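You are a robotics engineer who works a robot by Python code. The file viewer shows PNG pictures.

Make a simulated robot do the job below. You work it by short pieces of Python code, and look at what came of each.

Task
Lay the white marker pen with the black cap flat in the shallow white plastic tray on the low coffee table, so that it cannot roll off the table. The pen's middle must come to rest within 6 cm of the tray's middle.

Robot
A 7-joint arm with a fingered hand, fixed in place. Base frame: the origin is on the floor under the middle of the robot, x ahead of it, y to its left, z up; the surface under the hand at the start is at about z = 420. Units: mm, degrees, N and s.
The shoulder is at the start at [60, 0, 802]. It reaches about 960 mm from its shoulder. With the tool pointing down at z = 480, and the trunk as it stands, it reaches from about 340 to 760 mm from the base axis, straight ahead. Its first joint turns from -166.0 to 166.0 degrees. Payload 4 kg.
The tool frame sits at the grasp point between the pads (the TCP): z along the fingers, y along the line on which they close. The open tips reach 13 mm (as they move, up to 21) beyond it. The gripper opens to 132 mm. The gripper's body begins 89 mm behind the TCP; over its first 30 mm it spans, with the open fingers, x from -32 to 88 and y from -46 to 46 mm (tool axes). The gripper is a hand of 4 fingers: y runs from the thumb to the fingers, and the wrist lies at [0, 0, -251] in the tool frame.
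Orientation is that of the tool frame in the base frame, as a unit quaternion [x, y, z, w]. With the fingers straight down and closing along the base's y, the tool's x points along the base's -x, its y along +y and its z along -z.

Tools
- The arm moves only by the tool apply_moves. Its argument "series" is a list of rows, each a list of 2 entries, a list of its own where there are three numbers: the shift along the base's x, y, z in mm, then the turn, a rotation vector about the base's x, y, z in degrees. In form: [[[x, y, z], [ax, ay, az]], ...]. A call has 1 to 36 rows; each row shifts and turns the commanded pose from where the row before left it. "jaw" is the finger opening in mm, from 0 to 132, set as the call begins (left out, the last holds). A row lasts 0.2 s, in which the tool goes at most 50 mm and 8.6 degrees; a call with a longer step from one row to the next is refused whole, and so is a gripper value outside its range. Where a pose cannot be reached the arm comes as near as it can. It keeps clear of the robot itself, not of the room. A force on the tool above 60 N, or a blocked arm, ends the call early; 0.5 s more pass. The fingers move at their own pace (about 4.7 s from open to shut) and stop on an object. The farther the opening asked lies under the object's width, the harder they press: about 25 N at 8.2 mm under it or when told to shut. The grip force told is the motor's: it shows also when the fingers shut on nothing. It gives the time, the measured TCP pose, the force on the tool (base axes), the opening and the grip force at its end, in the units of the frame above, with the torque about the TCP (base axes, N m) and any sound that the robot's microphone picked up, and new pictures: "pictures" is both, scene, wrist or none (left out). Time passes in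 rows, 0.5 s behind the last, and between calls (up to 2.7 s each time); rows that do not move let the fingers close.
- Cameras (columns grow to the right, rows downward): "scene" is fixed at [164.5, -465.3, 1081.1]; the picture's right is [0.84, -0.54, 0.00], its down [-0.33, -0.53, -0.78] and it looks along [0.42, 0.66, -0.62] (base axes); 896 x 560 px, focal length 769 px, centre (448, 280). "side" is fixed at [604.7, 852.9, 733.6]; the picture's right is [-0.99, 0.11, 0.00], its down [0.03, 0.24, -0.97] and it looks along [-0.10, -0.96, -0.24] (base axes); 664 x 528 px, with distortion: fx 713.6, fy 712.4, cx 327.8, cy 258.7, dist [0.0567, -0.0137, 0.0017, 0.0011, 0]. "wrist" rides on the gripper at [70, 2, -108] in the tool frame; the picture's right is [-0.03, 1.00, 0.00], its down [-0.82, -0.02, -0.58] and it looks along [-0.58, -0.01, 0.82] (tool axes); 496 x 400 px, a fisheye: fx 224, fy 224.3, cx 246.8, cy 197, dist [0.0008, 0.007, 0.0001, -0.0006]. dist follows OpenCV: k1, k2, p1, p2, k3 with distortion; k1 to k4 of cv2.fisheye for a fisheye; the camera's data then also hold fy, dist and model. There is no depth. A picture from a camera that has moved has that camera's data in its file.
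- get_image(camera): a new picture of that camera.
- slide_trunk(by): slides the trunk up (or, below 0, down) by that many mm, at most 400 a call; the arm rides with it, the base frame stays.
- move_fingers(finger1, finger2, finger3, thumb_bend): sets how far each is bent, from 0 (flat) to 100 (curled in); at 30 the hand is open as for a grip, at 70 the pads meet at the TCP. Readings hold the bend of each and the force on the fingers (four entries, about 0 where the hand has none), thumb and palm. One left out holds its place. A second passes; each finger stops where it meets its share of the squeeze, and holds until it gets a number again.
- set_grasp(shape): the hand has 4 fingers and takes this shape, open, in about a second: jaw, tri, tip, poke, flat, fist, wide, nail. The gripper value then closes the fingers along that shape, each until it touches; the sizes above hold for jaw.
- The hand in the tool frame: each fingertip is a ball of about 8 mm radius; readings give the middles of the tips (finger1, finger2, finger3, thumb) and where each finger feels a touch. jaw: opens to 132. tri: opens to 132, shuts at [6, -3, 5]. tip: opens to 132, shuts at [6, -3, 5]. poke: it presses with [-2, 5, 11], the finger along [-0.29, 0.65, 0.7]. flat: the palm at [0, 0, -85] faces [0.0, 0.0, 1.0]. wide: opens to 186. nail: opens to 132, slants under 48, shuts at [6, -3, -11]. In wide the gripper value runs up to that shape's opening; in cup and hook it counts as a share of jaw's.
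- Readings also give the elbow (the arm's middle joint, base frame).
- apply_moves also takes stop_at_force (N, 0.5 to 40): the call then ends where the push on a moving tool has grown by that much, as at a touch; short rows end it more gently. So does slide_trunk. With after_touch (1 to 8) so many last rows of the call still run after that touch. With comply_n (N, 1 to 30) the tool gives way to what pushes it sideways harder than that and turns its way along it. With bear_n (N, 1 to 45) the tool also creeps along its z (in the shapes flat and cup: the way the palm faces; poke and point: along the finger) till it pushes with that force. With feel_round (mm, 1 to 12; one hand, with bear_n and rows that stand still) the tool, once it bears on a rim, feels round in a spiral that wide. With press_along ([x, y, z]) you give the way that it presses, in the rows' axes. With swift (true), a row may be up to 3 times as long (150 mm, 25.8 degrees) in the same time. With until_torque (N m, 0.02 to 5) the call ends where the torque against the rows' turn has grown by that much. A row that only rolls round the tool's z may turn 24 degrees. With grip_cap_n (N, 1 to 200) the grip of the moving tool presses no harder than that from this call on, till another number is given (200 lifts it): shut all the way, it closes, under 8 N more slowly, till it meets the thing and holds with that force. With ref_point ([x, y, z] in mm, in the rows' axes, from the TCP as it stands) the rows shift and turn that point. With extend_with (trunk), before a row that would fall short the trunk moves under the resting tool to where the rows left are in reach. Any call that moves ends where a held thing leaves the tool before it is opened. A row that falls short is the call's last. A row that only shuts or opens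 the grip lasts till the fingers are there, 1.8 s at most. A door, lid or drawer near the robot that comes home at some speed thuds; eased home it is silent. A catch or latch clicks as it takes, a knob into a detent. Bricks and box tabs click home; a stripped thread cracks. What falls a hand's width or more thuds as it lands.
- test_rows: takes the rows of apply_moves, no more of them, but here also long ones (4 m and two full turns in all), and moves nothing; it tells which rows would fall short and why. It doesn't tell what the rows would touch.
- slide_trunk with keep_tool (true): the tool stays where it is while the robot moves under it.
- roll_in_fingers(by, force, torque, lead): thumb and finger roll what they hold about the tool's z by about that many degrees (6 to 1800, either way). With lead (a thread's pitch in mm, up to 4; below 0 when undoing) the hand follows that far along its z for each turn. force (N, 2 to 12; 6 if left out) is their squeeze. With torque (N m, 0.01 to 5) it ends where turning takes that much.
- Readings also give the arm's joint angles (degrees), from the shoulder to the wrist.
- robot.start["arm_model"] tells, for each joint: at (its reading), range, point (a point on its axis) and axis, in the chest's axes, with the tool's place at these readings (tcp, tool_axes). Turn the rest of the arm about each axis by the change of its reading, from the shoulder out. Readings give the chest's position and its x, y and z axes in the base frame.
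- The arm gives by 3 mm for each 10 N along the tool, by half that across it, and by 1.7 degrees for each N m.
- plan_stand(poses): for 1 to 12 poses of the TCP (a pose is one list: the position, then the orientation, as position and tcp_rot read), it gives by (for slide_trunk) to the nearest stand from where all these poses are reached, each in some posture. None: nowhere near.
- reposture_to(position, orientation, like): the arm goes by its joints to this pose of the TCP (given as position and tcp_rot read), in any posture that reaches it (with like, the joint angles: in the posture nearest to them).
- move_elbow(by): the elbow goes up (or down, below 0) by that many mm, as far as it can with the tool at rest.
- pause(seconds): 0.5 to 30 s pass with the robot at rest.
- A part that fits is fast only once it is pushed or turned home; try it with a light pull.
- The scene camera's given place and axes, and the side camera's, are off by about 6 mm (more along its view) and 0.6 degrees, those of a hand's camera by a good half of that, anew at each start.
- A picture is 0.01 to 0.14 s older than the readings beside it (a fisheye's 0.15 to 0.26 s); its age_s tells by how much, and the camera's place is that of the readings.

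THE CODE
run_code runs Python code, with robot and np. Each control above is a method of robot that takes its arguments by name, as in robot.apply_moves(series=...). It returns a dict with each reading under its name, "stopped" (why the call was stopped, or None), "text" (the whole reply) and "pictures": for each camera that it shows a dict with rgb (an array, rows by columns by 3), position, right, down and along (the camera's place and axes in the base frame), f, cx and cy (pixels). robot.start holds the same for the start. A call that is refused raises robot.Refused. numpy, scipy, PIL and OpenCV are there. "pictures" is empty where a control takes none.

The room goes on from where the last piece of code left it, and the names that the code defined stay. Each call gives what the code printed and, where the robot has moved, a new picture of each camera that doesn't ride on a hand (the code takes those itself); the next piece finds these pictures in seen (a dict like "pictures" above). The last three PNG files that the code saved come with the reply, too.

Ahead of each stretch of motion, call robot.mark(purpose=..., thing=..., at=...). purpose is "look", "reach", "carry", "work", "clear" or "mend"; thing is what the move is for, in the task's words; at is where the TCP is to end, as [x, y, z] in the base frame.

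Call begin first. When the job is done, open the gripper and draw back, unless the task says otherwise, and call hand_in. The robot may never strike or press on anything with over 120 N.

Request:
begin()

```text
The code runs in /workdir/runs/start0.
clock: 0.0
position: [537.7, -170.5, 632.9]
tcp_rot: [0.0, 1.0, -0.001, 0.001]
ft_force: [0.4, -0.2, -0.4]
torque: [0.03, -0.01, -0.02]
gripper_width: 131.8
grasp_force: 0.1
shape: jaw
bend: [30.0, 30.0, 30.0, 30.0]
finger forces: [0.0, 0.0, 0.0, 0.0, 0.0, 0.0]
fingertips: [[18.5, 73.9, 4.8], [-18.2, 73.5, 4.6], [-17.5, -73.9, 5.3], [17.5, -74.1, 5.5]]
joint angles: [21.9, 35.4, 2.9, 99.0, -2.4, 45.6, -107.9]
elbow: [285.0, -90.9, 1081.1]
trunk travel left (down, up): [-247.0, 343.0]
chest position: [0.3, 0.6, 809.3]
chest axes: [[1.0, 0.0, -0.0002], [0.0, 1.0, 0.0], [0.0002, 0.0, 1.0]]
at 0 s; pictures: scene, side
```

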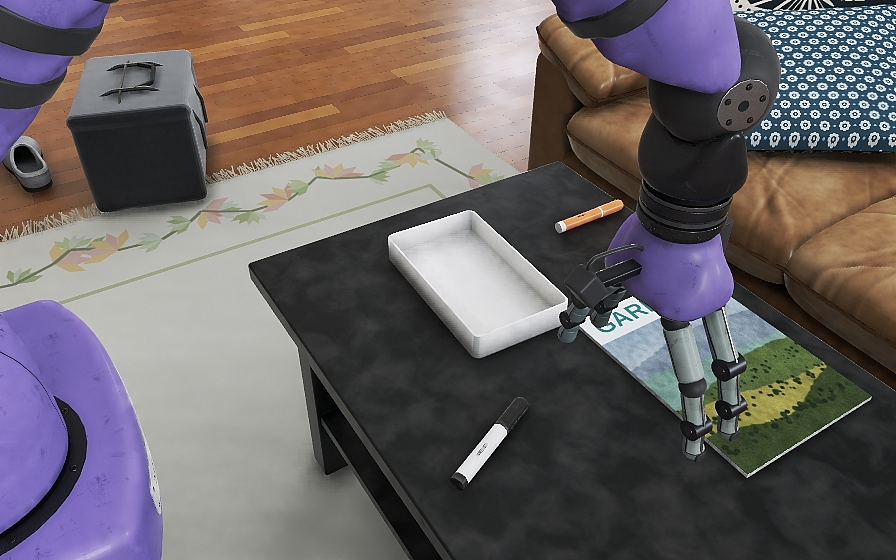

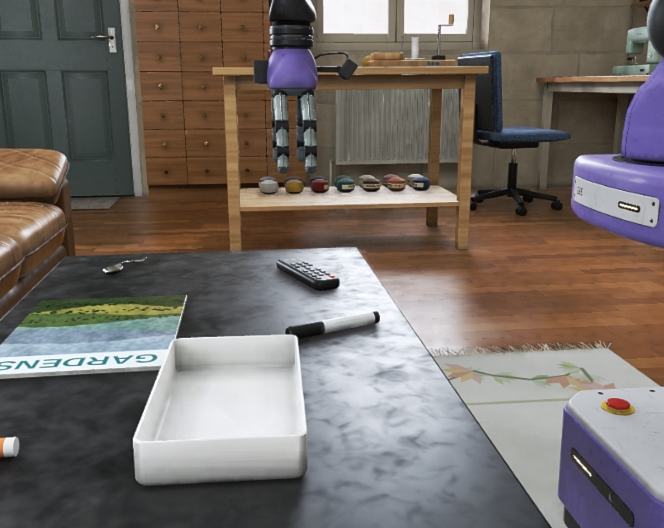

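```python
from PIL import Image
import cv2
print(robot.start.keys())
P={}
for c in ['scene','side','wrist']:
    r=robot.get_image(camera=c)
    P[c]=r['pictures'][c]
    print(c,{k:v for k,v in P[c].items() if k!='rgb'})
def crop(p,box,s,name):
    im=Image.fromarray(p['rgb']).crop(box); im=im.resize((im.width*s,im.height*s),Image.BICUBIC); im.save(name)
crop(P['scene'],(420,370,560,510),6,'a.png')
crop(P['side'],(270,290,400,360),8,'b.png')
crop(P['wrist'],(0,0,496,400),2,'c.png')
print(robot.start['arm_model'])
```

```text
dict_keys(['stopped', 'text', 'clock', 'position', 'tcp_rot', 'ft_force', 'torque', 'gripper_width', 'grasp_force', 'shape', 'bend', 'finger forces', 'fingertips', 'joint angles', 'elbow', 'trunk travel left (down, up)', 'chest position', 'chest axes', 'pictures', 'arm_model'])
scene {'position': array([ 164.5, -465.3, 1081.1]), 'right': array([ 0.8445, -0.5355,  0.    ]), 'down': array([-0.3343, -0.5272, -0.7812]), 'along': array([ 0.4183,  0.6598, -0.6242]), 'f': 769.3, 'cx': 448.0, 'cy': 280.0, 'age_s': 0.02}
side {'position': array([604.7, 852.9, 733.6]), 'right': array([-0.9944,  0.106 ,  0.    ]), 'down': array([ 0.0256,  0.2403, -0.9704]), 'along': array([-0.1029, -0.9649, -0.2416]), 'f': 713.6, 'cx': 327.8, 'cy': 258.7, 'fy': 712.4, 'dist': array([ 0.0567, -0.0137,  0.0017,  0.0011,  0.    ]), 'model': 'radial', 'age_s': 0.03}
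wrist {'position': array([ 467.4, -171.2,  739.4]), 'right': array([ 0.0256,  0.9997, -0.001 ]), 'down': array([ 0.8145, -0.0203,  0.5799]), 'along': array([ 0.5797, -0.0157, -0.8148]), 'f': 224.0, 'cx': 246.8, 'cy': 197.0, 'fy': 224.3, 'dist': array([ 0.0008,  0.007 ,  0.0001, -0.0006]), 'model': 'fisheye', 'age_s': 0.211}
{'at': [21.94, 35.36, 2.93, 99.02, -2.36, 45.58, -107.9], 'range': [[-164.0, 164.0], [-84.0, 118.0], [-147.0, 147.0], [2.0, 147.0], [-164.0, 164.0], [-115.0, 115.0], [-172.0, 172.0]], 'point': [[59.9, 0.0, -172.4], [59.8, 0.0, -6.8], [119.3, -24.0, 83.7], [287.2, -89.5, 273.0], [383.7, -122.3, 226.0], [536.7, -171.7, 69.1], [536.9, -171.7, -0.9]], 'axis': [[0.0002, 0.0, -1.0], [0.3736, 0.9276, 0.0001], [0.5366, -0.2162, 0.8157], [0.3344, 0.942, 0.0297], [0.6811, -0.2198, -0.6984], [0.3073, 0.9516, 0.0002], [0.0021, -0.0005, -1.0]], 'slides': [False, False, False, False, False, False, False], 'tcp': [537.2, -171.8, -182.2], 'tool_axes': [[-1.0, -0.0001, -0.0021], [-0.0001, 1.0, -0.0005], [0.0021, -0.0005, -1.0]]}
at 0 s; pictures: a.png, b.png, c.png
```

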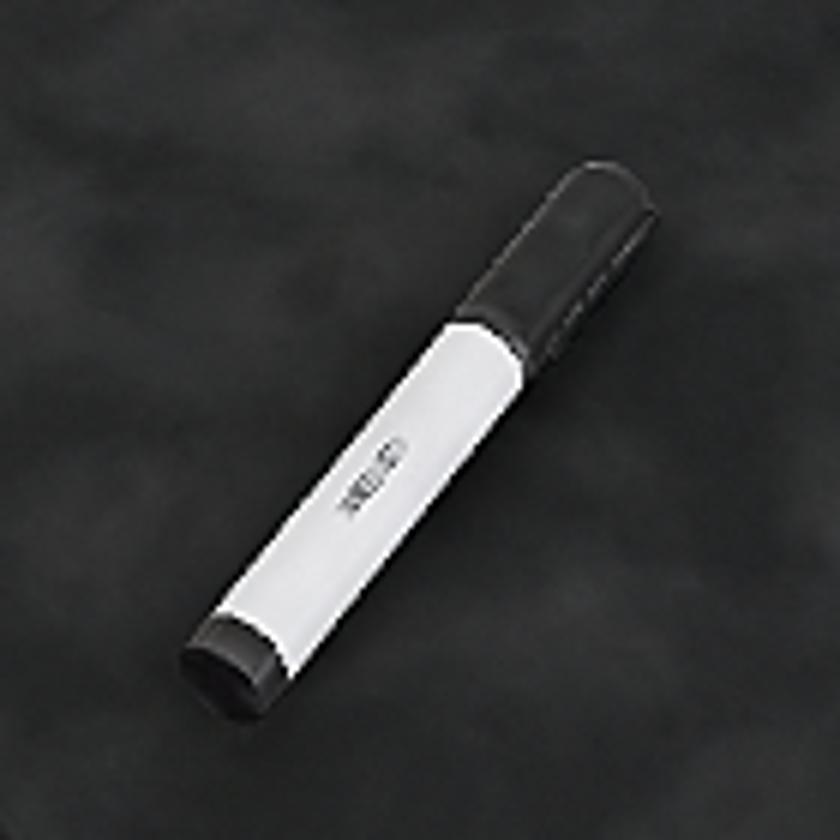

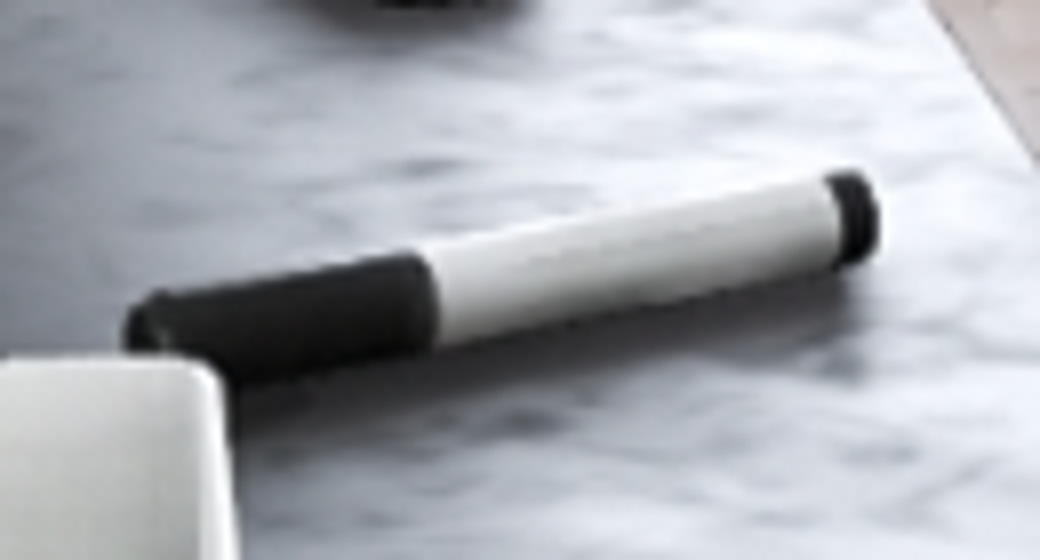

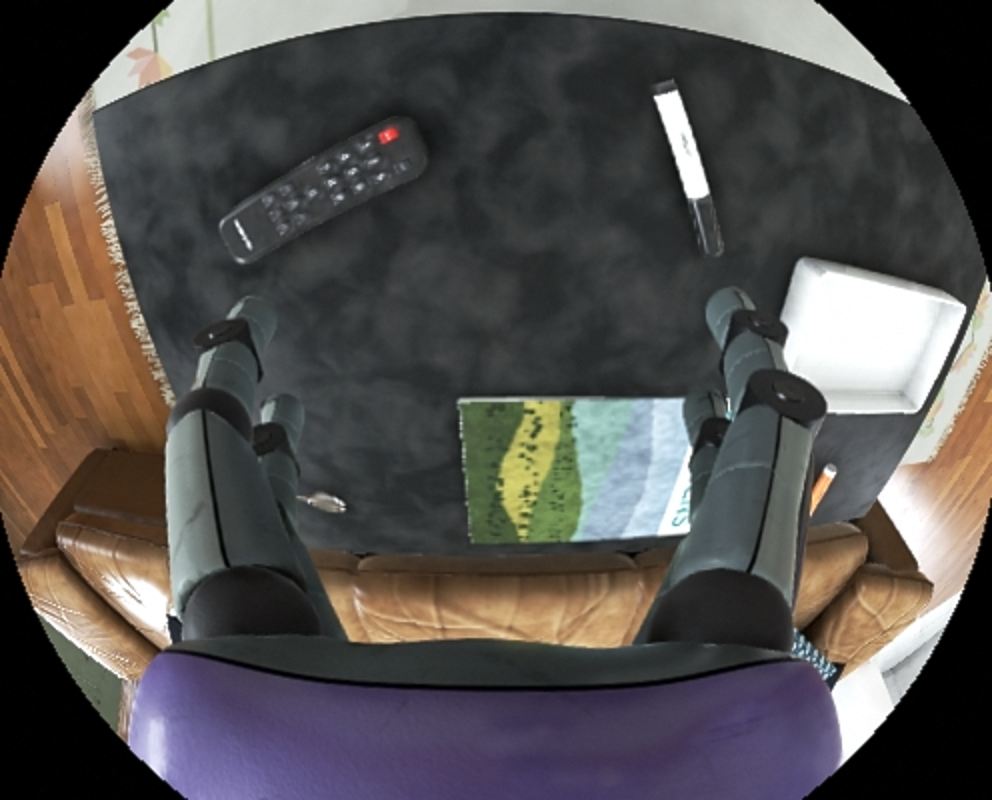

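```python
def ray(p,u,v):
    K=np.array([[p['f'],0,p['cx']],[0,p.get('fy',p['f']),p['cy']],[0,0,1.]])
    pt=np.array([[[u,v]]],float)
    if p.get('model')=='fisheye': x=cv2.fisheye.undistortPoints(pt,K,np.array(p['dist'],float))[0,0]
    elif 'dist' in p: x=cv2.undistortPoints(pt,K,np.array(p['dist'],float))[0,0]
    else: x=[(u-p['cx'])/p['f'],(v-p['cy'])/p['f']]
    d=x[0]*np.array(p['right'])+x[1]*np.array(p['down'])+np.array(p['along'])
    return np.array(p['position'],float),d/np.linalg.norm(d)
def onz(p,u,v,z):
    o,d=ray(p,u,v); return o+d*(z-o[2])/d[2]
def tri(obs):
    A=np.zeros((3,3));b=np.zeros(3);R=[]
    for p,u,v in obs:
        o,d=ray(p,u,v);M=np.eye(3)-np.outer(d,d);A+=M;b+=M@o;R.append((o,M))
    x=np.linalg.solve(A,b); return x,[round(float(np.linalg.norm(M@(x-o))),1) for o,M in R]
def proj(p,X):
    X=np.atleast_2d(np.array(X,float))-p['position']
    C=X@np.array([p['right'],p['down'],p['along']]).T
    K=np.array([[p['f'],0,p['cx']],[0,p.get('fy',p['f']),p['cy']],[0,0,1.]])
    if p.get('model')=='fisheye': return cv2.fisheye.projectPoints(C[None],np.zeros(3),np.zeros(3),K,np.array(p['dist'],float))[0][0]
    return cv2.projectPoints(C,np.zeros(3),np.zeros(3),K,np.array(p.get('dist',np.zeros(5)),float))[0][:,0]
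np.set_printoptions(precision=1,suppress=True)
S,D,W=P['scene'],P['side'],P['wrist']
ends={'tail':[(S,420+222/6,370+685/6),(D,270+862/8,290+215/8),(W,664/2,84/2)],
'cap':[(S,420+620/6,370+190/6),(D,270+143/8,290+340/8),(W,713/2,253/2)],
'joint':[(S,420+490/6,370+355/6),(D,270+420/8,290+300/8),(W,699/2,198/2)]}
for k,o in ends.items():
    print(k,tri(o),[onz(*a,429) for a in o])
crop(S,(370,190,590,380),5,'a.png')
crop(D,(110,310,330,500),5,'b.png')
crop(W,(370,110,496,230),7,'c.png')
```

```text
tail (array([437.3, -56.2, 421.3]), [3.3, 2.5, 1.6]) [array([430.7, -62.5, 429. ]), array([442.9, -37.8, 429. ]), array([438.6, -57.5, 429. ])]
cap (array([562. ,  -3.1, 422.9]), [2.5, 2.6, 0.6]) [array([555.3,  -8.3, 429. ]), array([564.9,  10.4, 429. ]), array([560.1,  -5.8, 429. ])]
joint (array([517.8, -21.7, 421.7]), [2.5, 1.0, 1.8]) [array([511.2, -28. , 429. ]), array([520.2,  -3.5, 429. ]), array([518.2, -24.2, 429. ])]
at 0 s; pictures: a.png, b.png, c.png
```

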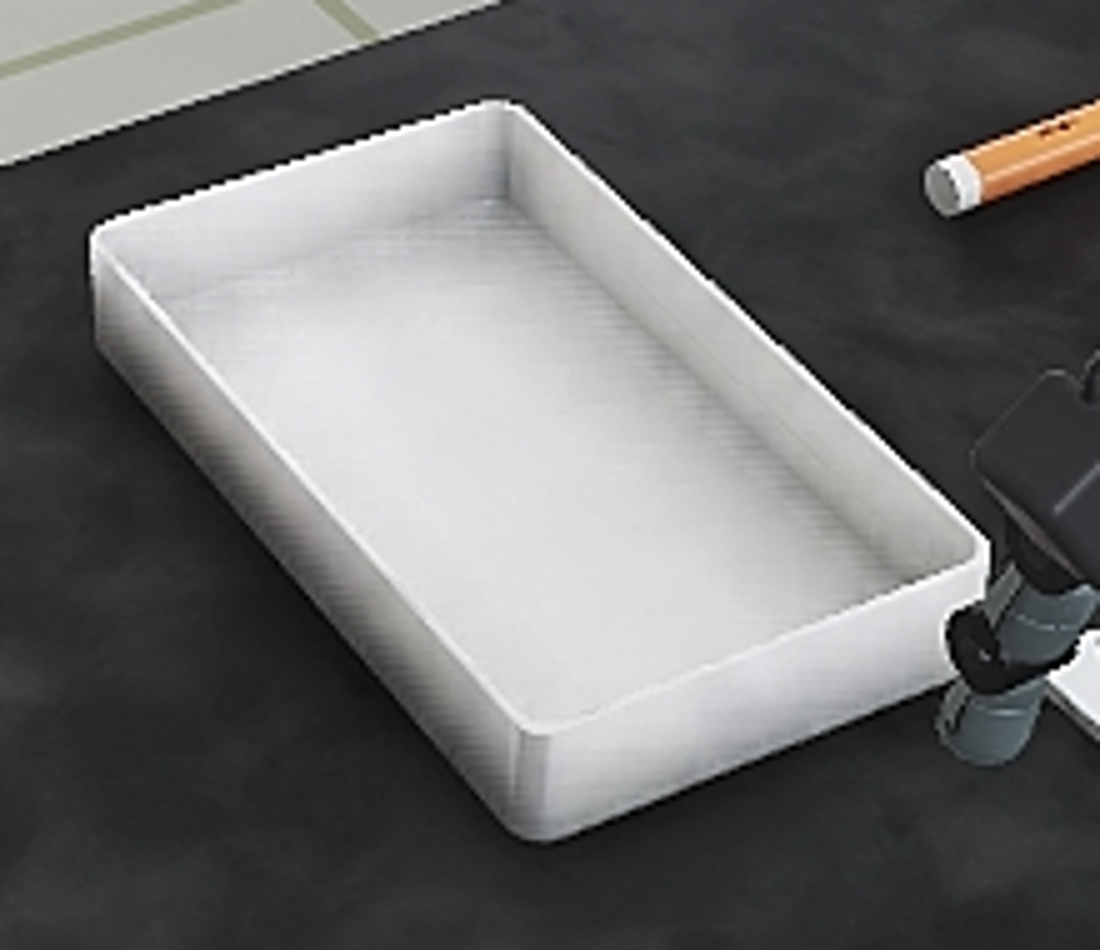

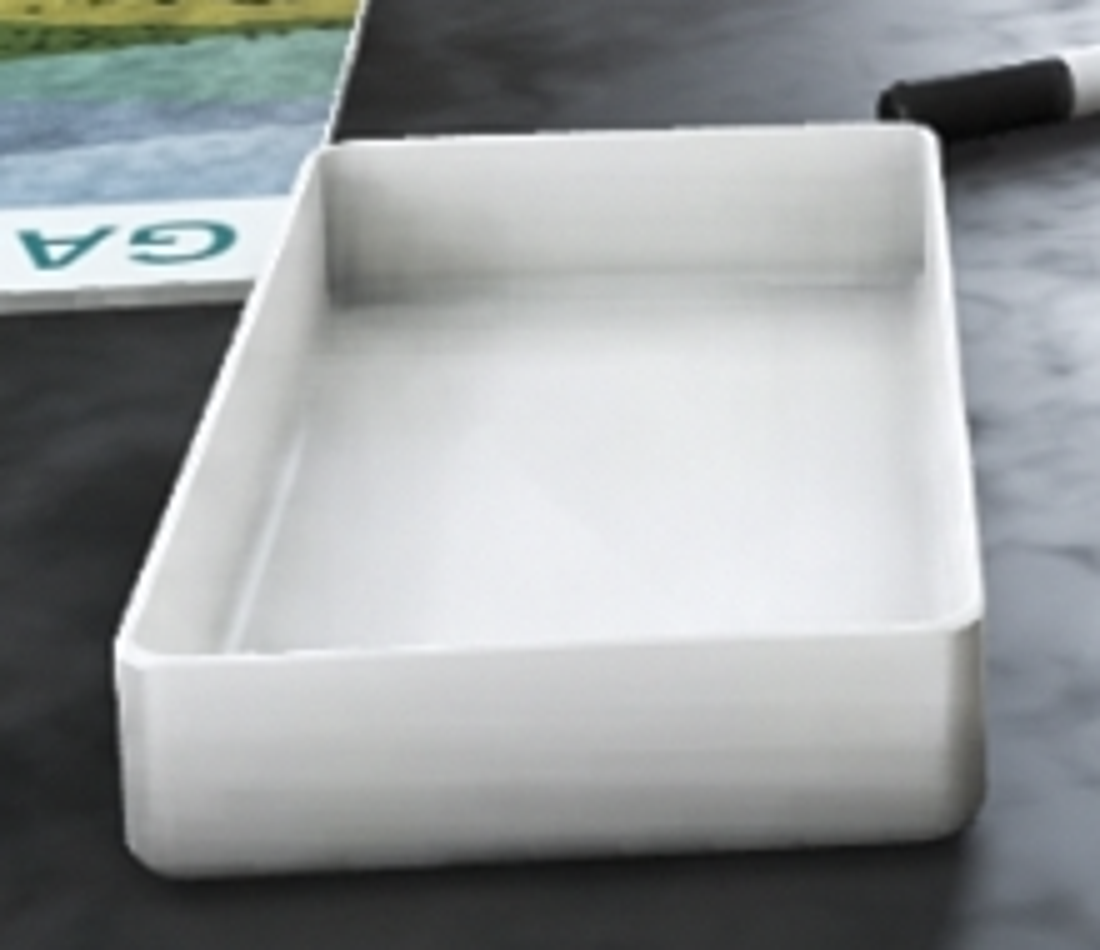

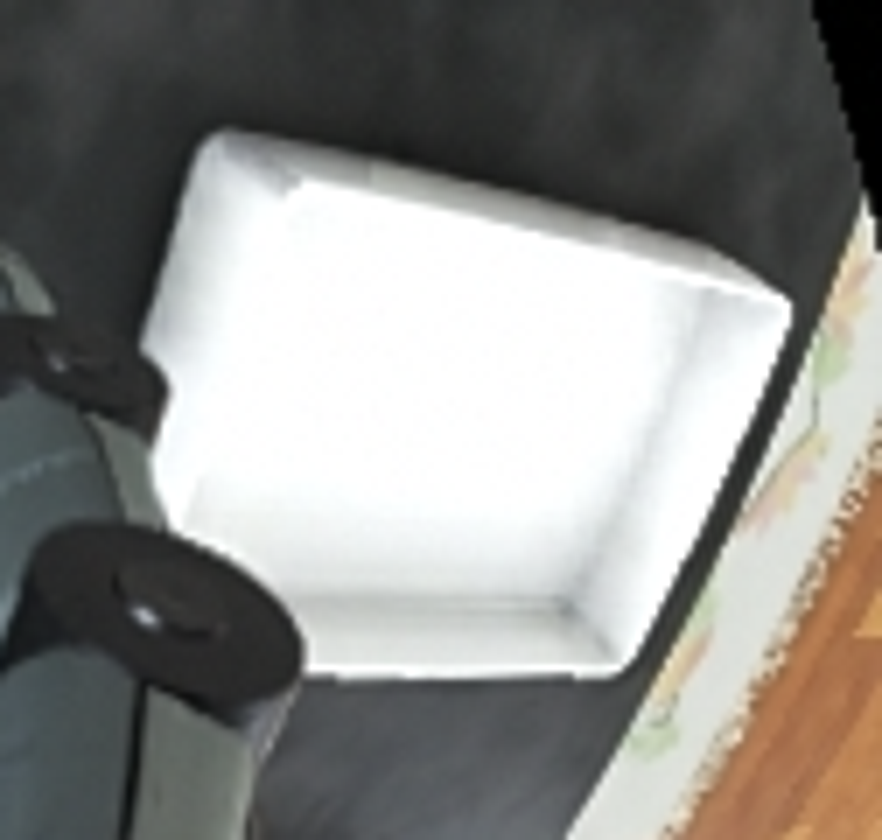

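```python
s=lambda x,y:(S,370+x/5,190+y/5)
d=lambda x,y:(D,110+x/5,310+y/5)
w=lambda x,y:(W,370+x/7,110+y/7)
cs={'near-right':[s(532,735),d(932,126),w(295,183)],
'far-right':[s(990,552),d(320,146)],
'near-left':[s(90,235),d(978,620),w(792,305)],
'far-left':[s(503,98),d(120,660),w(622,675)],
'near-right-bottom':[s(537,843),w(215,128)],
'near-left-bottom':[s(96,345),d(975,828)]}
T={}
for k,o in cs.items():
    T[k]=tri(o)[0];print(k,tri(o))
c=np.mean([T[k] for k in list(T)[:4]],0);print(c)
a=T['near-left']+T['far-left']-T['near-right']-T['far-right'];print(np.linalg.norm(a)/2,np.degrees(np.arctan2(a[1],a[0])))
a=-T['near-left']+T['far-left']-T['near-right']+T['far-right'];print(np.linalg.norm(a)/2,np.degrees(np.arctan2(a[1],a[0])))
# pen diameter
print(np.hypot(297-218,675-610)/6/769.3*((np.array([445,-53,424])-S['position'])@S['along']))
print(100/8/713*((np.array([490,-33,424])-D['position'])@D['along']))
from scipy.spatial.transform import Rotation as Rot
R0=Rot.from_quat(robot.start['tcp_rot'])
tips=R0.apply(np.array(robot.start['fingertips']))+robot.start['position']
from PIL import ImageDraw
def mark(p,X,box,sc,name):
    im=Image.fromarray(p['rgb']).crop(box); im=im.resize((im.width*sc,im.height*sc),Image.BICUBIC)
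    dr=ImageDraw.Draw(im)
    for u,v in proj(p,X):
        x=(u-box[0])*sc;y=(v-box[1])*sc;dr.ellipse([x-3,y-3,x+3,y+3],fill='red')
    im.save(name)
mark(S,tips,(540,280,780,480),4,'a.png');mark(D,tips,(240,90,350,200),8,'b.png');mark(W,tips,(70,110,430,280),3,'c.png')
print(robot.test_rows(series=[[[-38,141,-130],[0,0,23]],[[0,0,-75],[0,0,0]],[[0,0,75],[0,0,0]],[[90,200,0],[0,0,60]],[[0,0,-75],[0,0,0]]])['text'])
```

```text
near-right (array([557.9,  89.2, 453.2]), [2.0, 1.3, 0.9])
far-right (array([694.5,  83.9, 451.8]), [1.5, 1.5])
near-left (array([567. , 324.6, 455. ]), [1.9, 0.6, 2.3])
far-left (array([704.3, 320.1, 454.9]), [2.4, 1.7, 4.1])
near-right-bottom (array([558.5,  90. , 416. ]), [1.6, 1.6])
near-left-bottom (array([565.9, 323.1, 416.5]), [1.3, 1.3])
[630.9 204.5 453.7]
236.04302413469554 87.69858478507808
137.02437059027326 -2.038122447120037
17.72060003581363
16.504328541374473
every row is in reach
fingertips at the last pose, as now bent (base frame): [[514.0, 160.0, 422.0], [518.0, 196.0, 422.0], [665.0, 178.0, 422.0], [661.0, 142.0, 422.0]]
at 0 s; pictures: scene, side, a.png, b.png, c.png
```

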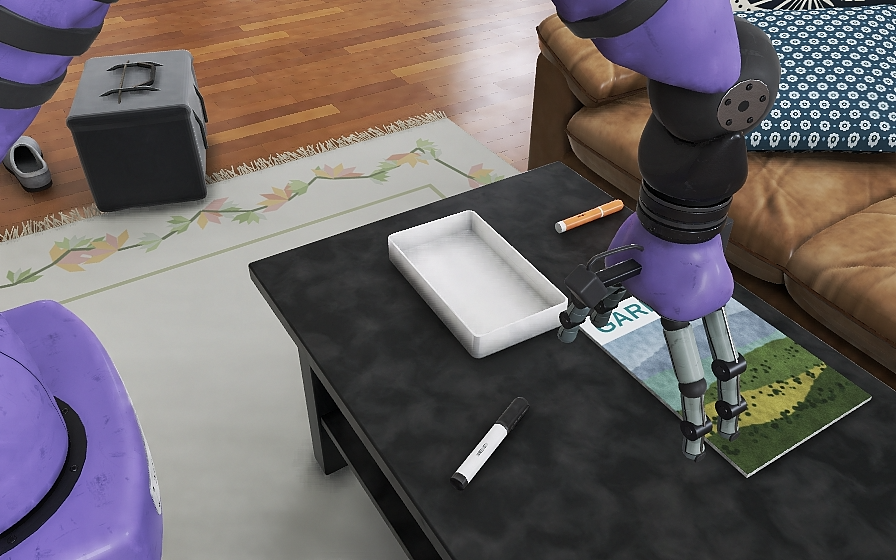

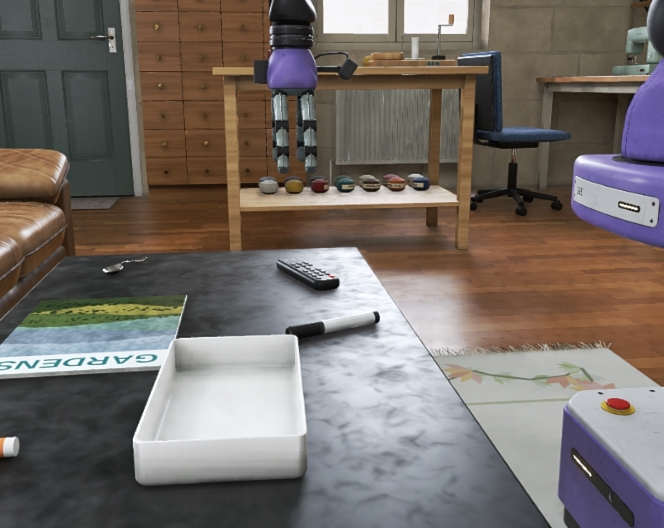

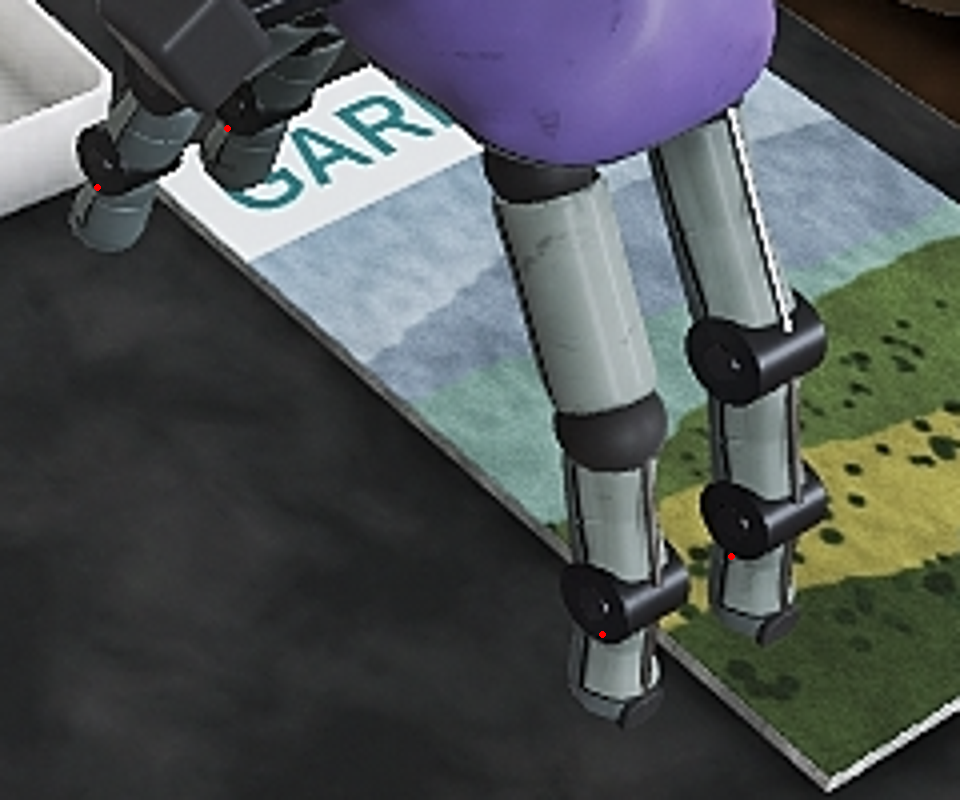

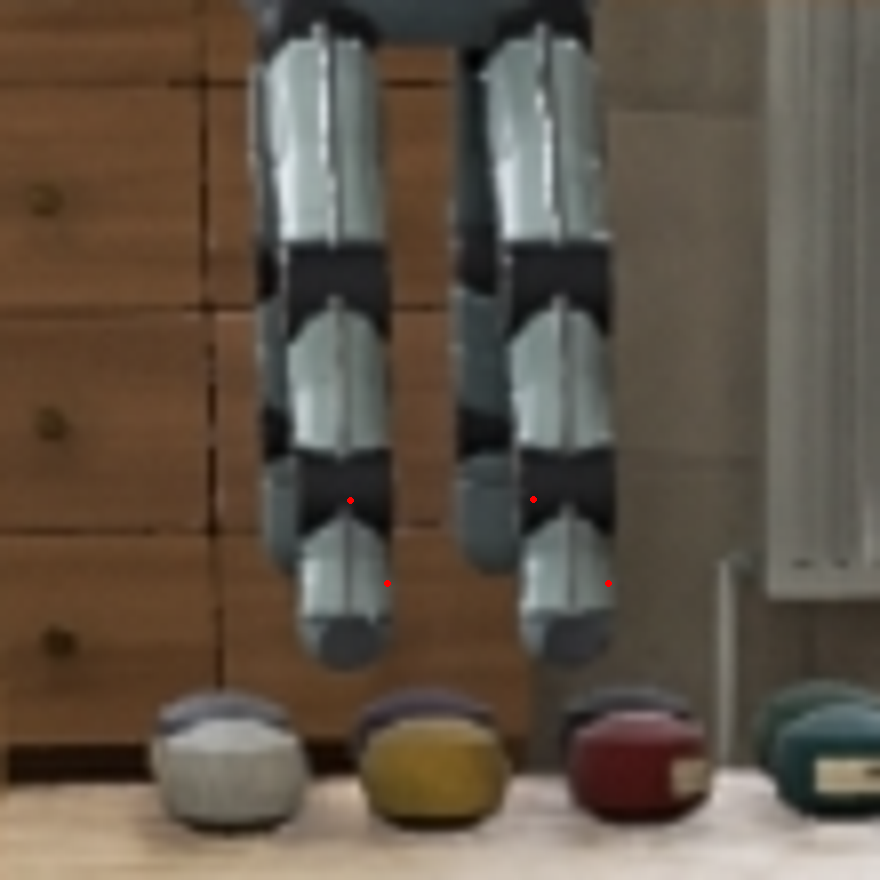

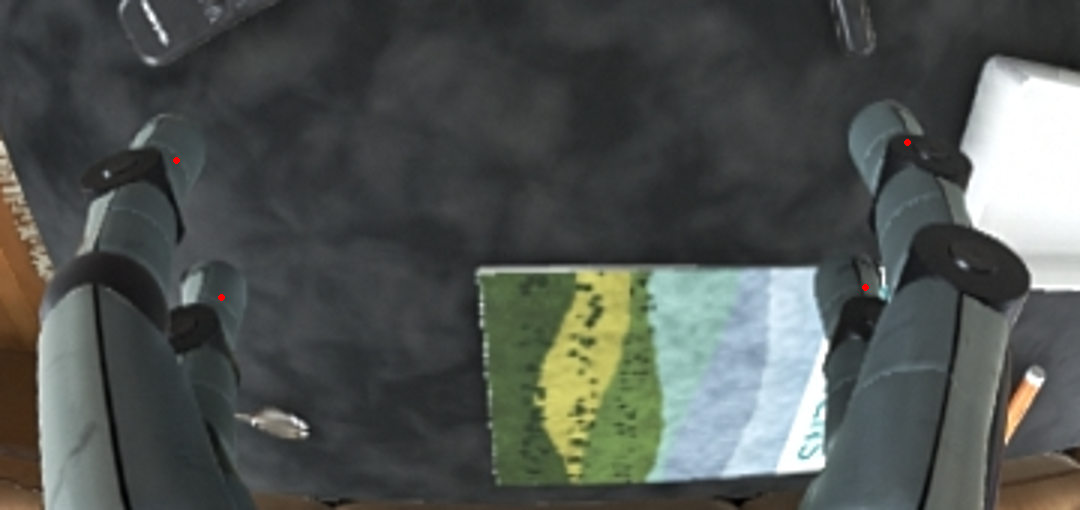

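```python
from scipy.optimize import least_squares
def adj(p,x):
    A=np.array([p['right'],p['down'],p['along']],float).T
    q=dict(p);q['position']=np.array(p['position'])+A@x[:3]
    B=A@Rot.from_rotvec(np.radians(x[3:6])).as_matrix()
    q['right'],q['down'],q['along']=B.T;return q
def cid(p): return {'fisheye':2,'radial':1}.get(p.get('model'),0)
known=[]
for i,(a,b,c_) in enumerate(zip([(108,215),(240,155),(752,603),(615,683)],[(566,625),(345,625),(300,535),(495,535)],[(885,137),(850,285),(213,292),(168,150)])):
    known+=[(tips[i],S,540+a[0]/4,280+a[1]/4),(tips[i],D,240+b[0]/8,90+b[1]/8),(tips[i],W,70+c_[0]/3,110+c_[1]/3)]
feat=dict(ends);feat.update(cs)
feat['mag1']=[(S,540+828/4,280+780/4),(D,186.5,295),(W,70+478/3,110+272/3)]
feat['mag2']=[(S,871,397),(D,41,299),(W,70+497/3,110+485/3)]
def ba():
    ks=list(feat);x0=np.r_[np.zeros(18),np.concatenate([tri(feat[k])[0] for k in ks])]
    def f(x):
        r=[x[:6]/[5,5,8,.5,.5,.5],x[6:12]/[5,5,8,.5,.5,.5],x[12:18]/[3,3,4,.3,.3,.3]]
        for X,p,u,v in known:r.append((proj(adj(p,x[6*cid(p):6*cid(p)+6]),X)[0]-[u,v])/1.5)
        for j,k in enumerate(ks):
            for p,u,v in feat[k]:r.append((proj(adj(p,x[6*cid(p):6*cid(p)+6]),x[18+3*j:21+3*j])[0]-[u,v])/1.0)
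        return np.concatenate(r)
    o=least_squares(f,x0,loss='soft_l1');print(o.cost,o.x[:18].reshape(3,6))
    out={k:o.x[18+3*j:21+3*j] for j,k in enumerate(ks)}
    for k in out:print(k,out[k])
    return o.x[:18].reshape(3,6),out
CX,F=ba()
```

```text
10.37883747170403 [[-2.2 -4.4  7.3  0.1  0.1 -0.5]
 [-1.3 -4.3  6.   0.2  0.4  0.2]
 [ 2.7  1.6 -2.3  0.1  0.3 -0.4]]
tail [435.6 -55.2 430.2]
cap [558.5  -2.3 432.3]
joint [515.2 -20.9 430.8]
near-right [554.3  88.8 461.4]
far-right [689.5  84.8 461.4]
near-left [563.4 322.1 461.9]
far-left [698.3 318.9 462.3]
near-right-bottom [550.9  79.9 436.1]
near-left-bottom [563.9 321.2 424.5]
mag1 [ 698.8 -202.7  426.6]
mag2 [ 907.  -202.9  427.5]
at 0 s; pictures: none, as the robot has not moved
```

```python
cmd=np.array(robot.start['position'],float);yaw=0.
def ease(n):
    t=np.linspace(0,1,n+1);return t*t*(3-2*t)
def rows_to(pts,y1,n,ys=(0,1)):
    # Bezier through control points, eased
    from math import comb
    C=np.array([cmd]+[np.array(p,float) for p in pts]);m=len(C)-1;t=ease(n)
    X=sum(comb(m,i)*((1-t)**(m-i)*t**i)[:,None]*C[i] for i in range(m+1))
    u=np.clip((np.linspace(0,1,n+1)-ys[0])/(ys[1]-ys[0]),0,1);Y=yaw+(y1-yaw)*u*u*(3-2*u)
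    return [[(X[i+1]-X[i]).tolist(),[0,0,float(Y[i+1]-Y[i])]] for i in range(n)]
def go(pts,y1,n,ys=(0,1),**k):
    global cmd,yaw
    r=robot.apply_moves(series=rows_to(pts,y1,n,ys),**k)
    cmd=np.array(r['position'] if r['stopped'] else pts[-1],float);yaw=y1
    print(r['text']);return r
robot.mark(purpose='reach',thing='white marker pen with the black cap',at=[498,-29,485])
r=go([[498,-29,590],[498,-29,485]],23.2,14,jaw=46,pictures='wrist')
W2=r['pictures']['wrist']
def tipsb(r): return Rot.from_quat(r['tcp_rot']).apply(np.array(r['fingertips']))+r['position']
mark(adj(W2,CX[2]),np.vstack([tipsb(r),F['tail'],F['cap'],F['joint']]),(140,30,360,260),5,'c.png')
```

```text
clock: 3.1
position: [498.1, -31.5, 484.2]
tcp_rot: [-0.201, 0.98, 0.001, -0.001]
ft_force: [-0.1, 0.2, -0.3]
torque: [-0.01, -0.03, 0.0]
gripper_width: 45.4
grasp_force: 0.0
shape: jaw
bend: [56.0, 56.0, 56.0, 56.0]
finger forces: [0.0, 0.0, 0.0, 0.1, 0.0, 0.0]
fingertips: [[18.2, 29.5, 5.3], [-18.1, 29.3, 4.9], [-17.8, -29.4, 5.5], [18.1, -31.1, 5.5]]
joint angles: [8.9, 46.7, 5.9, 114.0, -12.6, 20.0, -106.1]
elbow: [351.5, -44.2, 1029.9]
joints allow a turn about the tool's z of: [350.0, -110.0]
trunk travel left (down, up): [-247.0, 343.0]
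chest position: [0.3, 0.6, 809.3]
chest axes: [[1.0, 0.0, -0.0002], [0.0, 1.0, 0.0], [0.0002, 0.0, 1.0]]
at 3 s; pictures: scene, side, c.png
```

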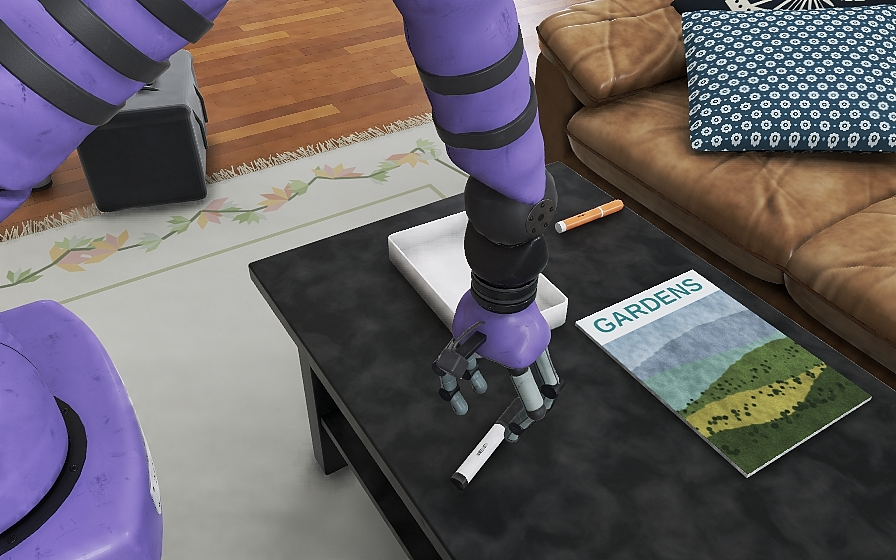

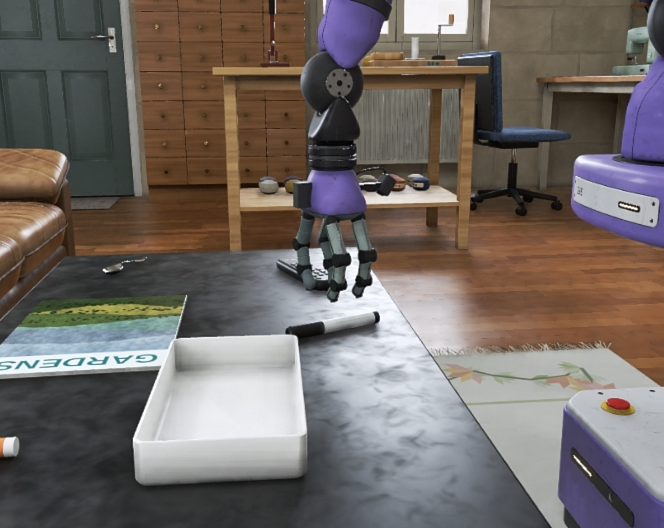

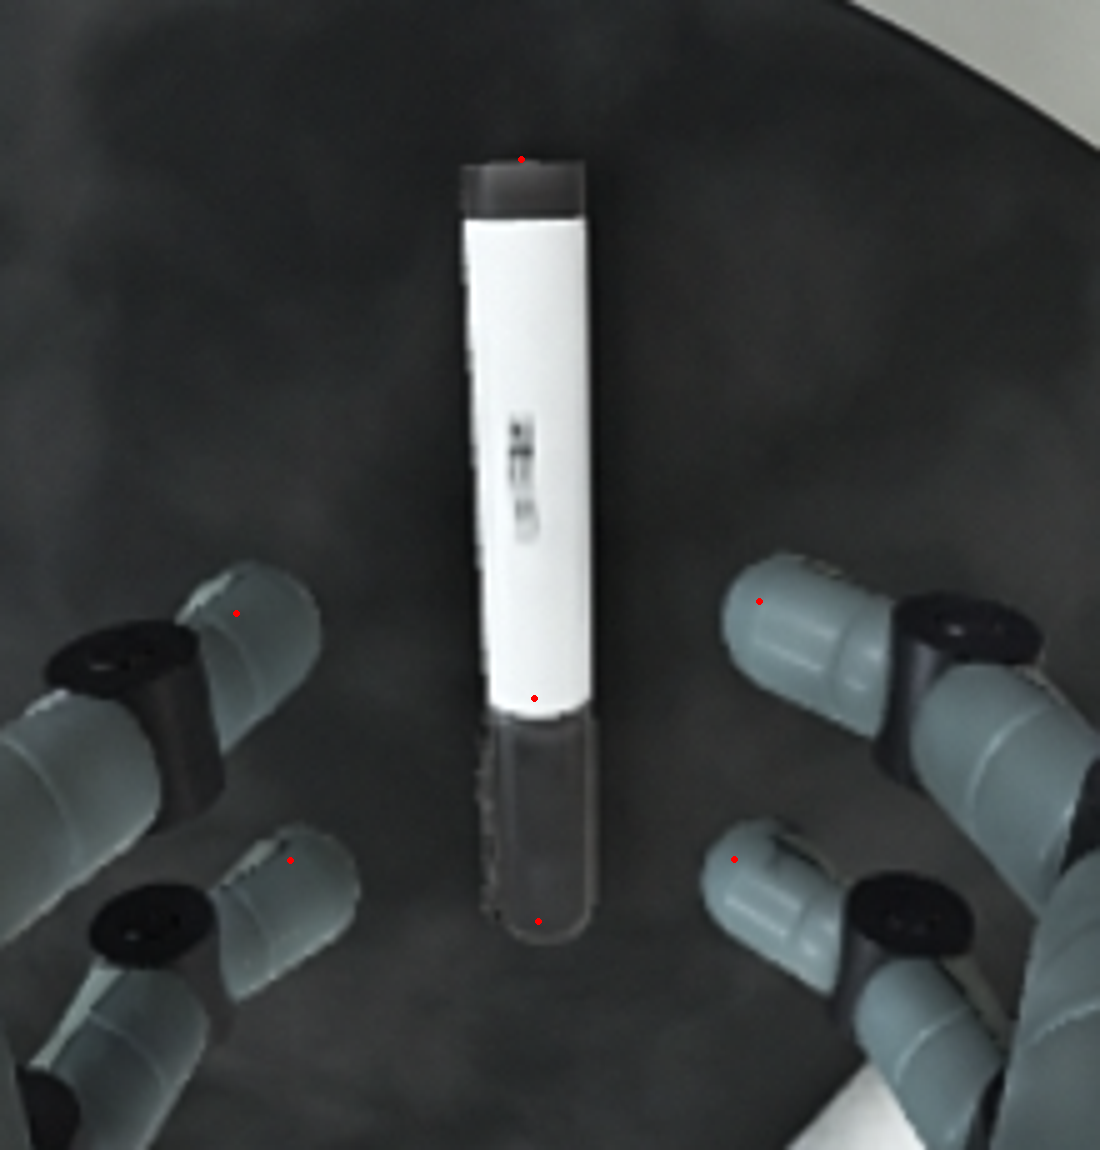

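```python
w2=lambda x,y:(W2,140+x/5,30+y/5)
tb=tipsb(r)
for i,a in enumerate([(787,619),(760,877),(302,882),(256,627)]):
    known.append((tb[i],)+w2(*a))
feat.pop('near-right-bottom')
feat['tail']=feat['tail']+[w2(522,163)]
feat['cap']=feat['cap']+[w2(543,917)]
feat['joint']=feat['joint']+[w2(539,697)]
CX,F=ba()
mid=(F['tail']+F['cap'])/2;a=F['cap']-F['tail'];print(mid,np.linalg.norm(a),np.degrees(np.arctan2(a[1],a[0])))
Rr=Rot.from_quat(r['tcp_rot'])
for k in ['tail','joint','cap']:print(k,Rr.inv().apply(F[k]-r['position']))
Wa=adj(W2,CX[2])
print(np.linalg.norm(onz(Wa,*w2(464,225)[1:],mid[2])-onz(Wa,*w2(586,225)[1:],mid[2])))
```

```text
19.62717499096925 [[-2.4 -5.9  7.1 -0.1  0.1 -0.5]
 [-0.3 -3.8  6.9  0.2  0.4  0.1]
 [ 1.   0.3 -2.5  0.1  0.4 -0.4]]
tail [435.3 -56.5 430.1]
cap [557.5  -3.4 431.7]
joint [514.3 -21.9 430.6]
near-right [553.6  87.7 461.1]
far-right [688.8  83.9 460.8]
near-left [562.4 320.8 461.3]
far-left [697.4 317.8 461.5]
near-left-bottom [562.9 319.7 423.7]
mag1 [ 698.4 -203.5  426.3]
mag2 [ 906.7 -203.7  426.9]
[496.4 -30.  430.9] 133.25775836513753 23.469532949483717
tail [67.5  1.6 54.2]
joint [-18.7   2.3  53.6]
cap [-65.7   2.3  52.4]
17.152356388473876
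at 3 s; pictures: none, as the robot has not moved
```

```python
off=cmd-np.array(r['position'])
g=np.array([496.6,-29.7,435.3])
robot.mark(purpose='reach',thing='white marker pen with the black cap',at=g.tolist())
dl=g-np.array(r['position'])
dz=np.array([5]*8+[4,3,1.9]);dz*=dl[2]/dz.sum()
rows=[[[dl[0]/5*(i<5),dl[1]/5*(i<5),float(z)],[0,0,0]] for i,z in enumerate(dz)]
r=robot.apply_moves(series=rows,stop_at_force=2.5,pictures='wrist');print(r['text'])
cmd=np.array(r['position'],float)
mark(adj(r['pictures']['wrist'],CX[2]),np.vstack([tipsb(r),F['tail'],F['cap'],F['joint']]),(120,10,380,300),4,'c.png')
crop(robot.get_image(camera='side')['pictures']['side'],(270,270,400,360),8,'b.png')
```

```text
clock: 5.7
position: [497.2, -28.8, 436.4]
tcp_rot: [-0.201, 0.98, 0.001, -0.001]
ft_force: [0.7, 0.1, 0.4]
torque: [-0.03, 0.0, -0.01]
gripper_width: 45.4
grasp_force: 0.0
shape: jaw
bend: [56.0, 56.0, 56.0, 56.0]
finger forces: [0.0, 0.0, 0.0, 0.0, 0.1, 0.0]
fingertips: [[18.2, 29.5, 5.3], [-18.1, 29.3, 4.9], [-17.8, -29.4, 5.5], [18.1, -31.1, 5.5]]
joint angles: [7.3, 53.6, 4.3, 112.2, -13.6, 14.8, -104.6]
elbow: [376.9, -33.9, 993.4]
joints allow a turn about the tool's z of: [350.0, -110.0]
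trunk travel left (down, up): [-247.0, 343.0]
chest position: [0.3, 0.6, 809.3]
chest axes: [[1.0, 0.0, -0.0003], [0.0, 1.0, 0.0], [0.0003, 0.0, 1.0]]
at 6 s; pictures: scene, side, c.png, b.png
```

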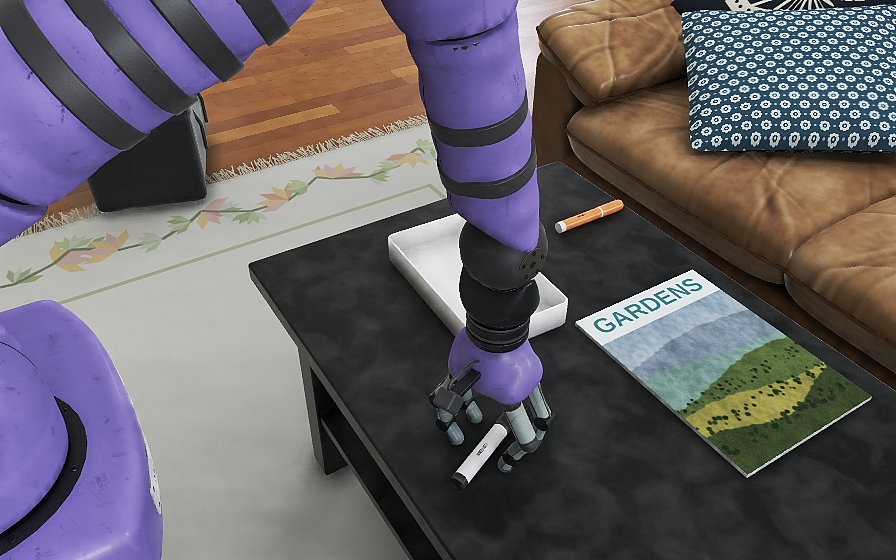

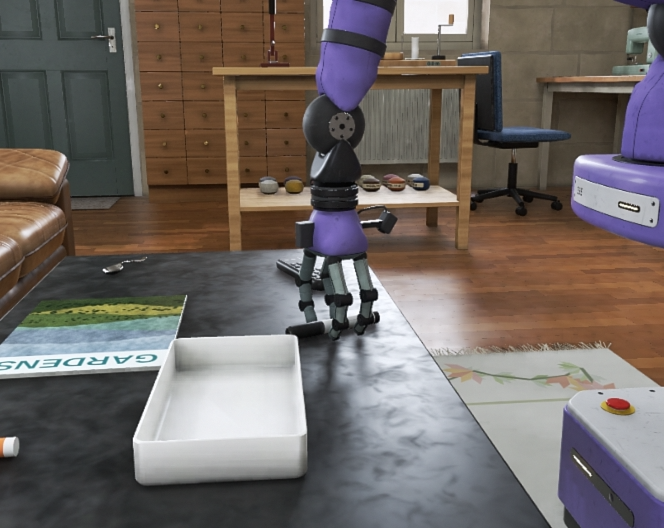

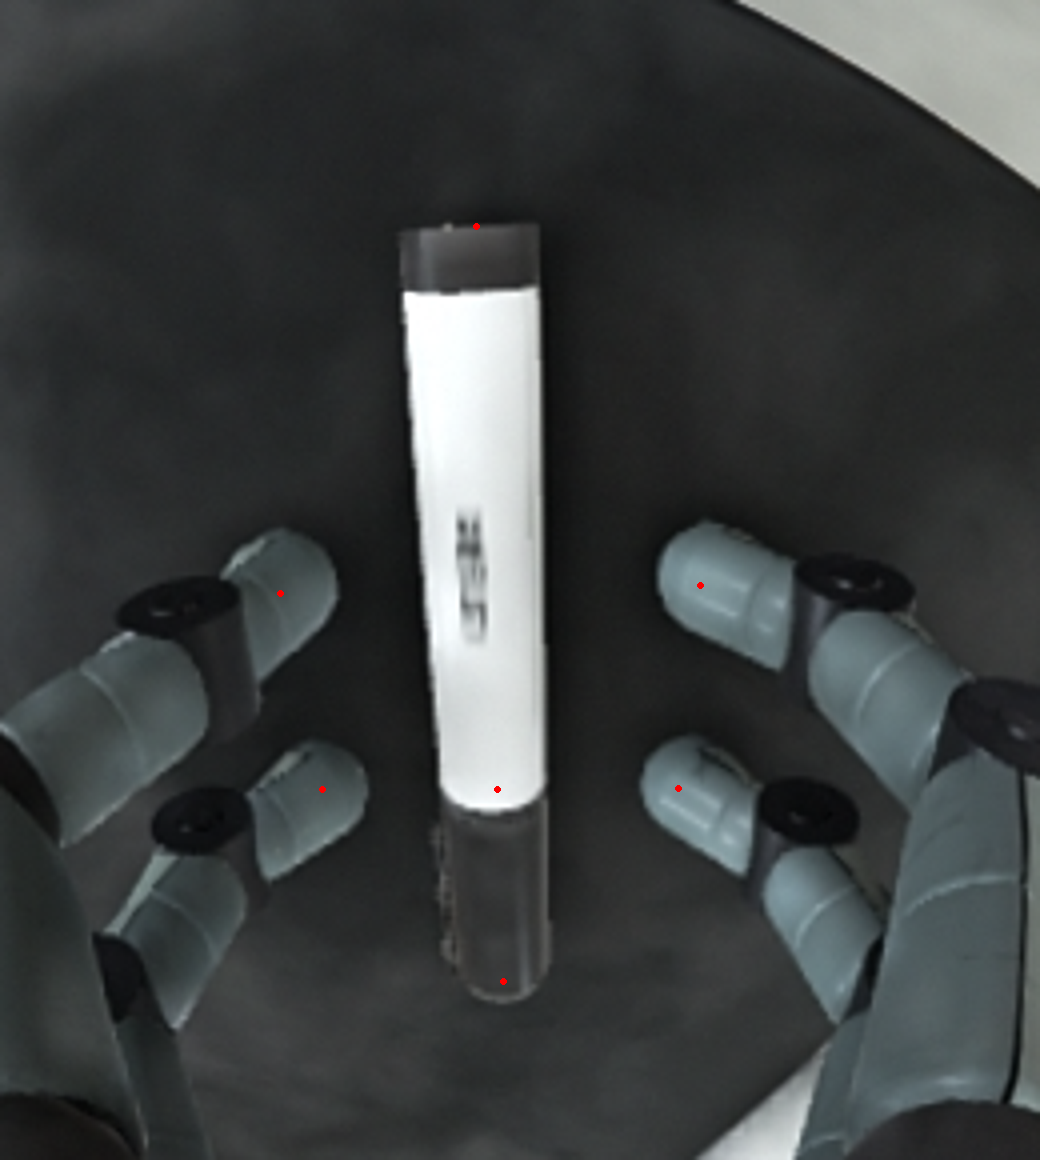

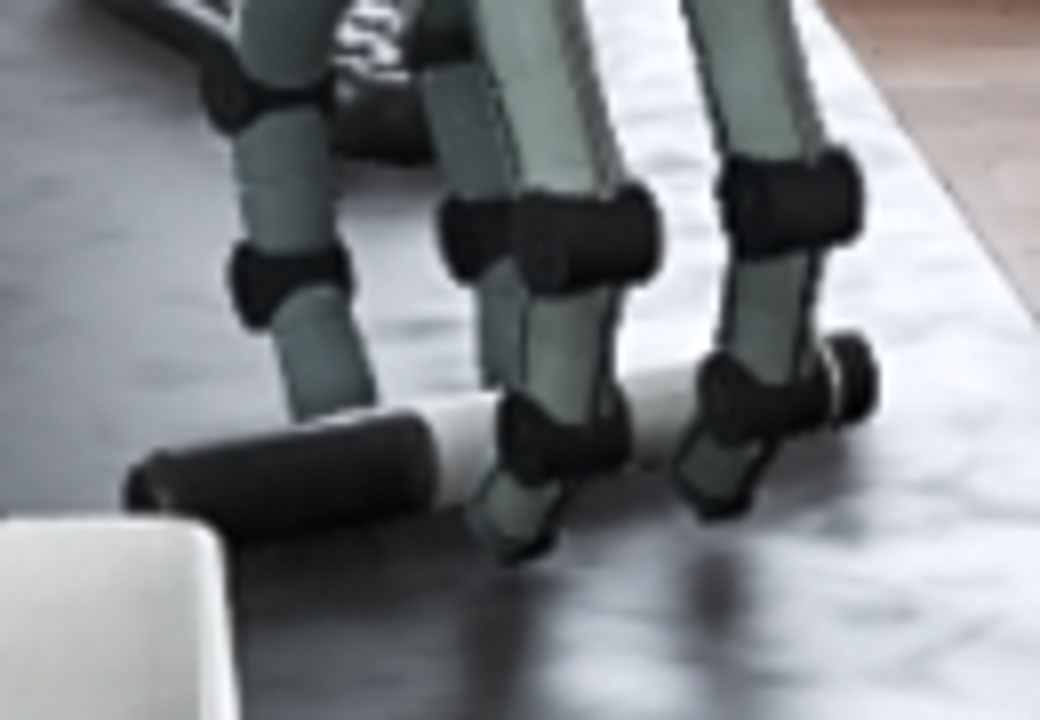

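```python
robot.mark(purpose='reach',thing='white marker pen with the black cap',at=[497.4,-29.4,434.4])
Z=[[0,0,0],[0,0,0]]
r=robot.apply_moves(series=[[[0.1,-0.3,-1],[0,0,0]]]*2+[Z]*5,jaw=8,grip_cap_n=10,pictures='wrist');print(r['text'])
mark(adj(r['pictures']['wrist'],CX[2]),np.vstack([tipsb(r),F['tail'],F['cap'],F['joint']]),(120,10,380,300),4,'c.png')
crop(robot.get_image(camera='side')['pictures']['side'],(270,270,400,360),8,'b.png')
```

```text
clock: 7.7
position: [497.7, -28.7, 434.1]
tcp_rot: [-0.201, 0.98, 0.001, -0.001]
ft_force: [-0.7, 0.0, 2.6]
mean force: [-0.02, -0.25, 0.29]
torque: [-0.02, -0.05, -0.01]
gripper_width: 15.7
grasp_force: 9.9
shape: jaw
bend: [67.0, 67.0, 67.0, 65.0]
finger forces: [8.0, 9.9, 9.9, 0.1, 8.0, 0.1]
fingertips: [[18.8, 14.3, 3.6], [-18.0, 13.6, 5.8], [-18.3, -14.2, 4.4], [18.1, -13.8, 4.5]]
touch: [[18.2, 7.7, 3.9], [-18.6, 8.8, 5.8], [-19.1, -8.8, 6.5], [17.2, -9.5, 4.2]]
joint angles: [7.3, 54.0, 4.3, 111.9, -13.7, 14.7, -104.6]
elbow: [378.2, -38.3, 991.2]
joints allow a turn about the tool's z of: [350.0, -110.0]
trunk travel left (down, up): [-247.0, 343.0]
chest position: [0.2, 0.6, 809.4]
chest axes: [[1.0, 0.0, 0.0], [0.0, 1.0, 0.0], [0.0, 0.0, 1.0]]
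at 8 s; pictures: scene, side, c.png, b.png
```

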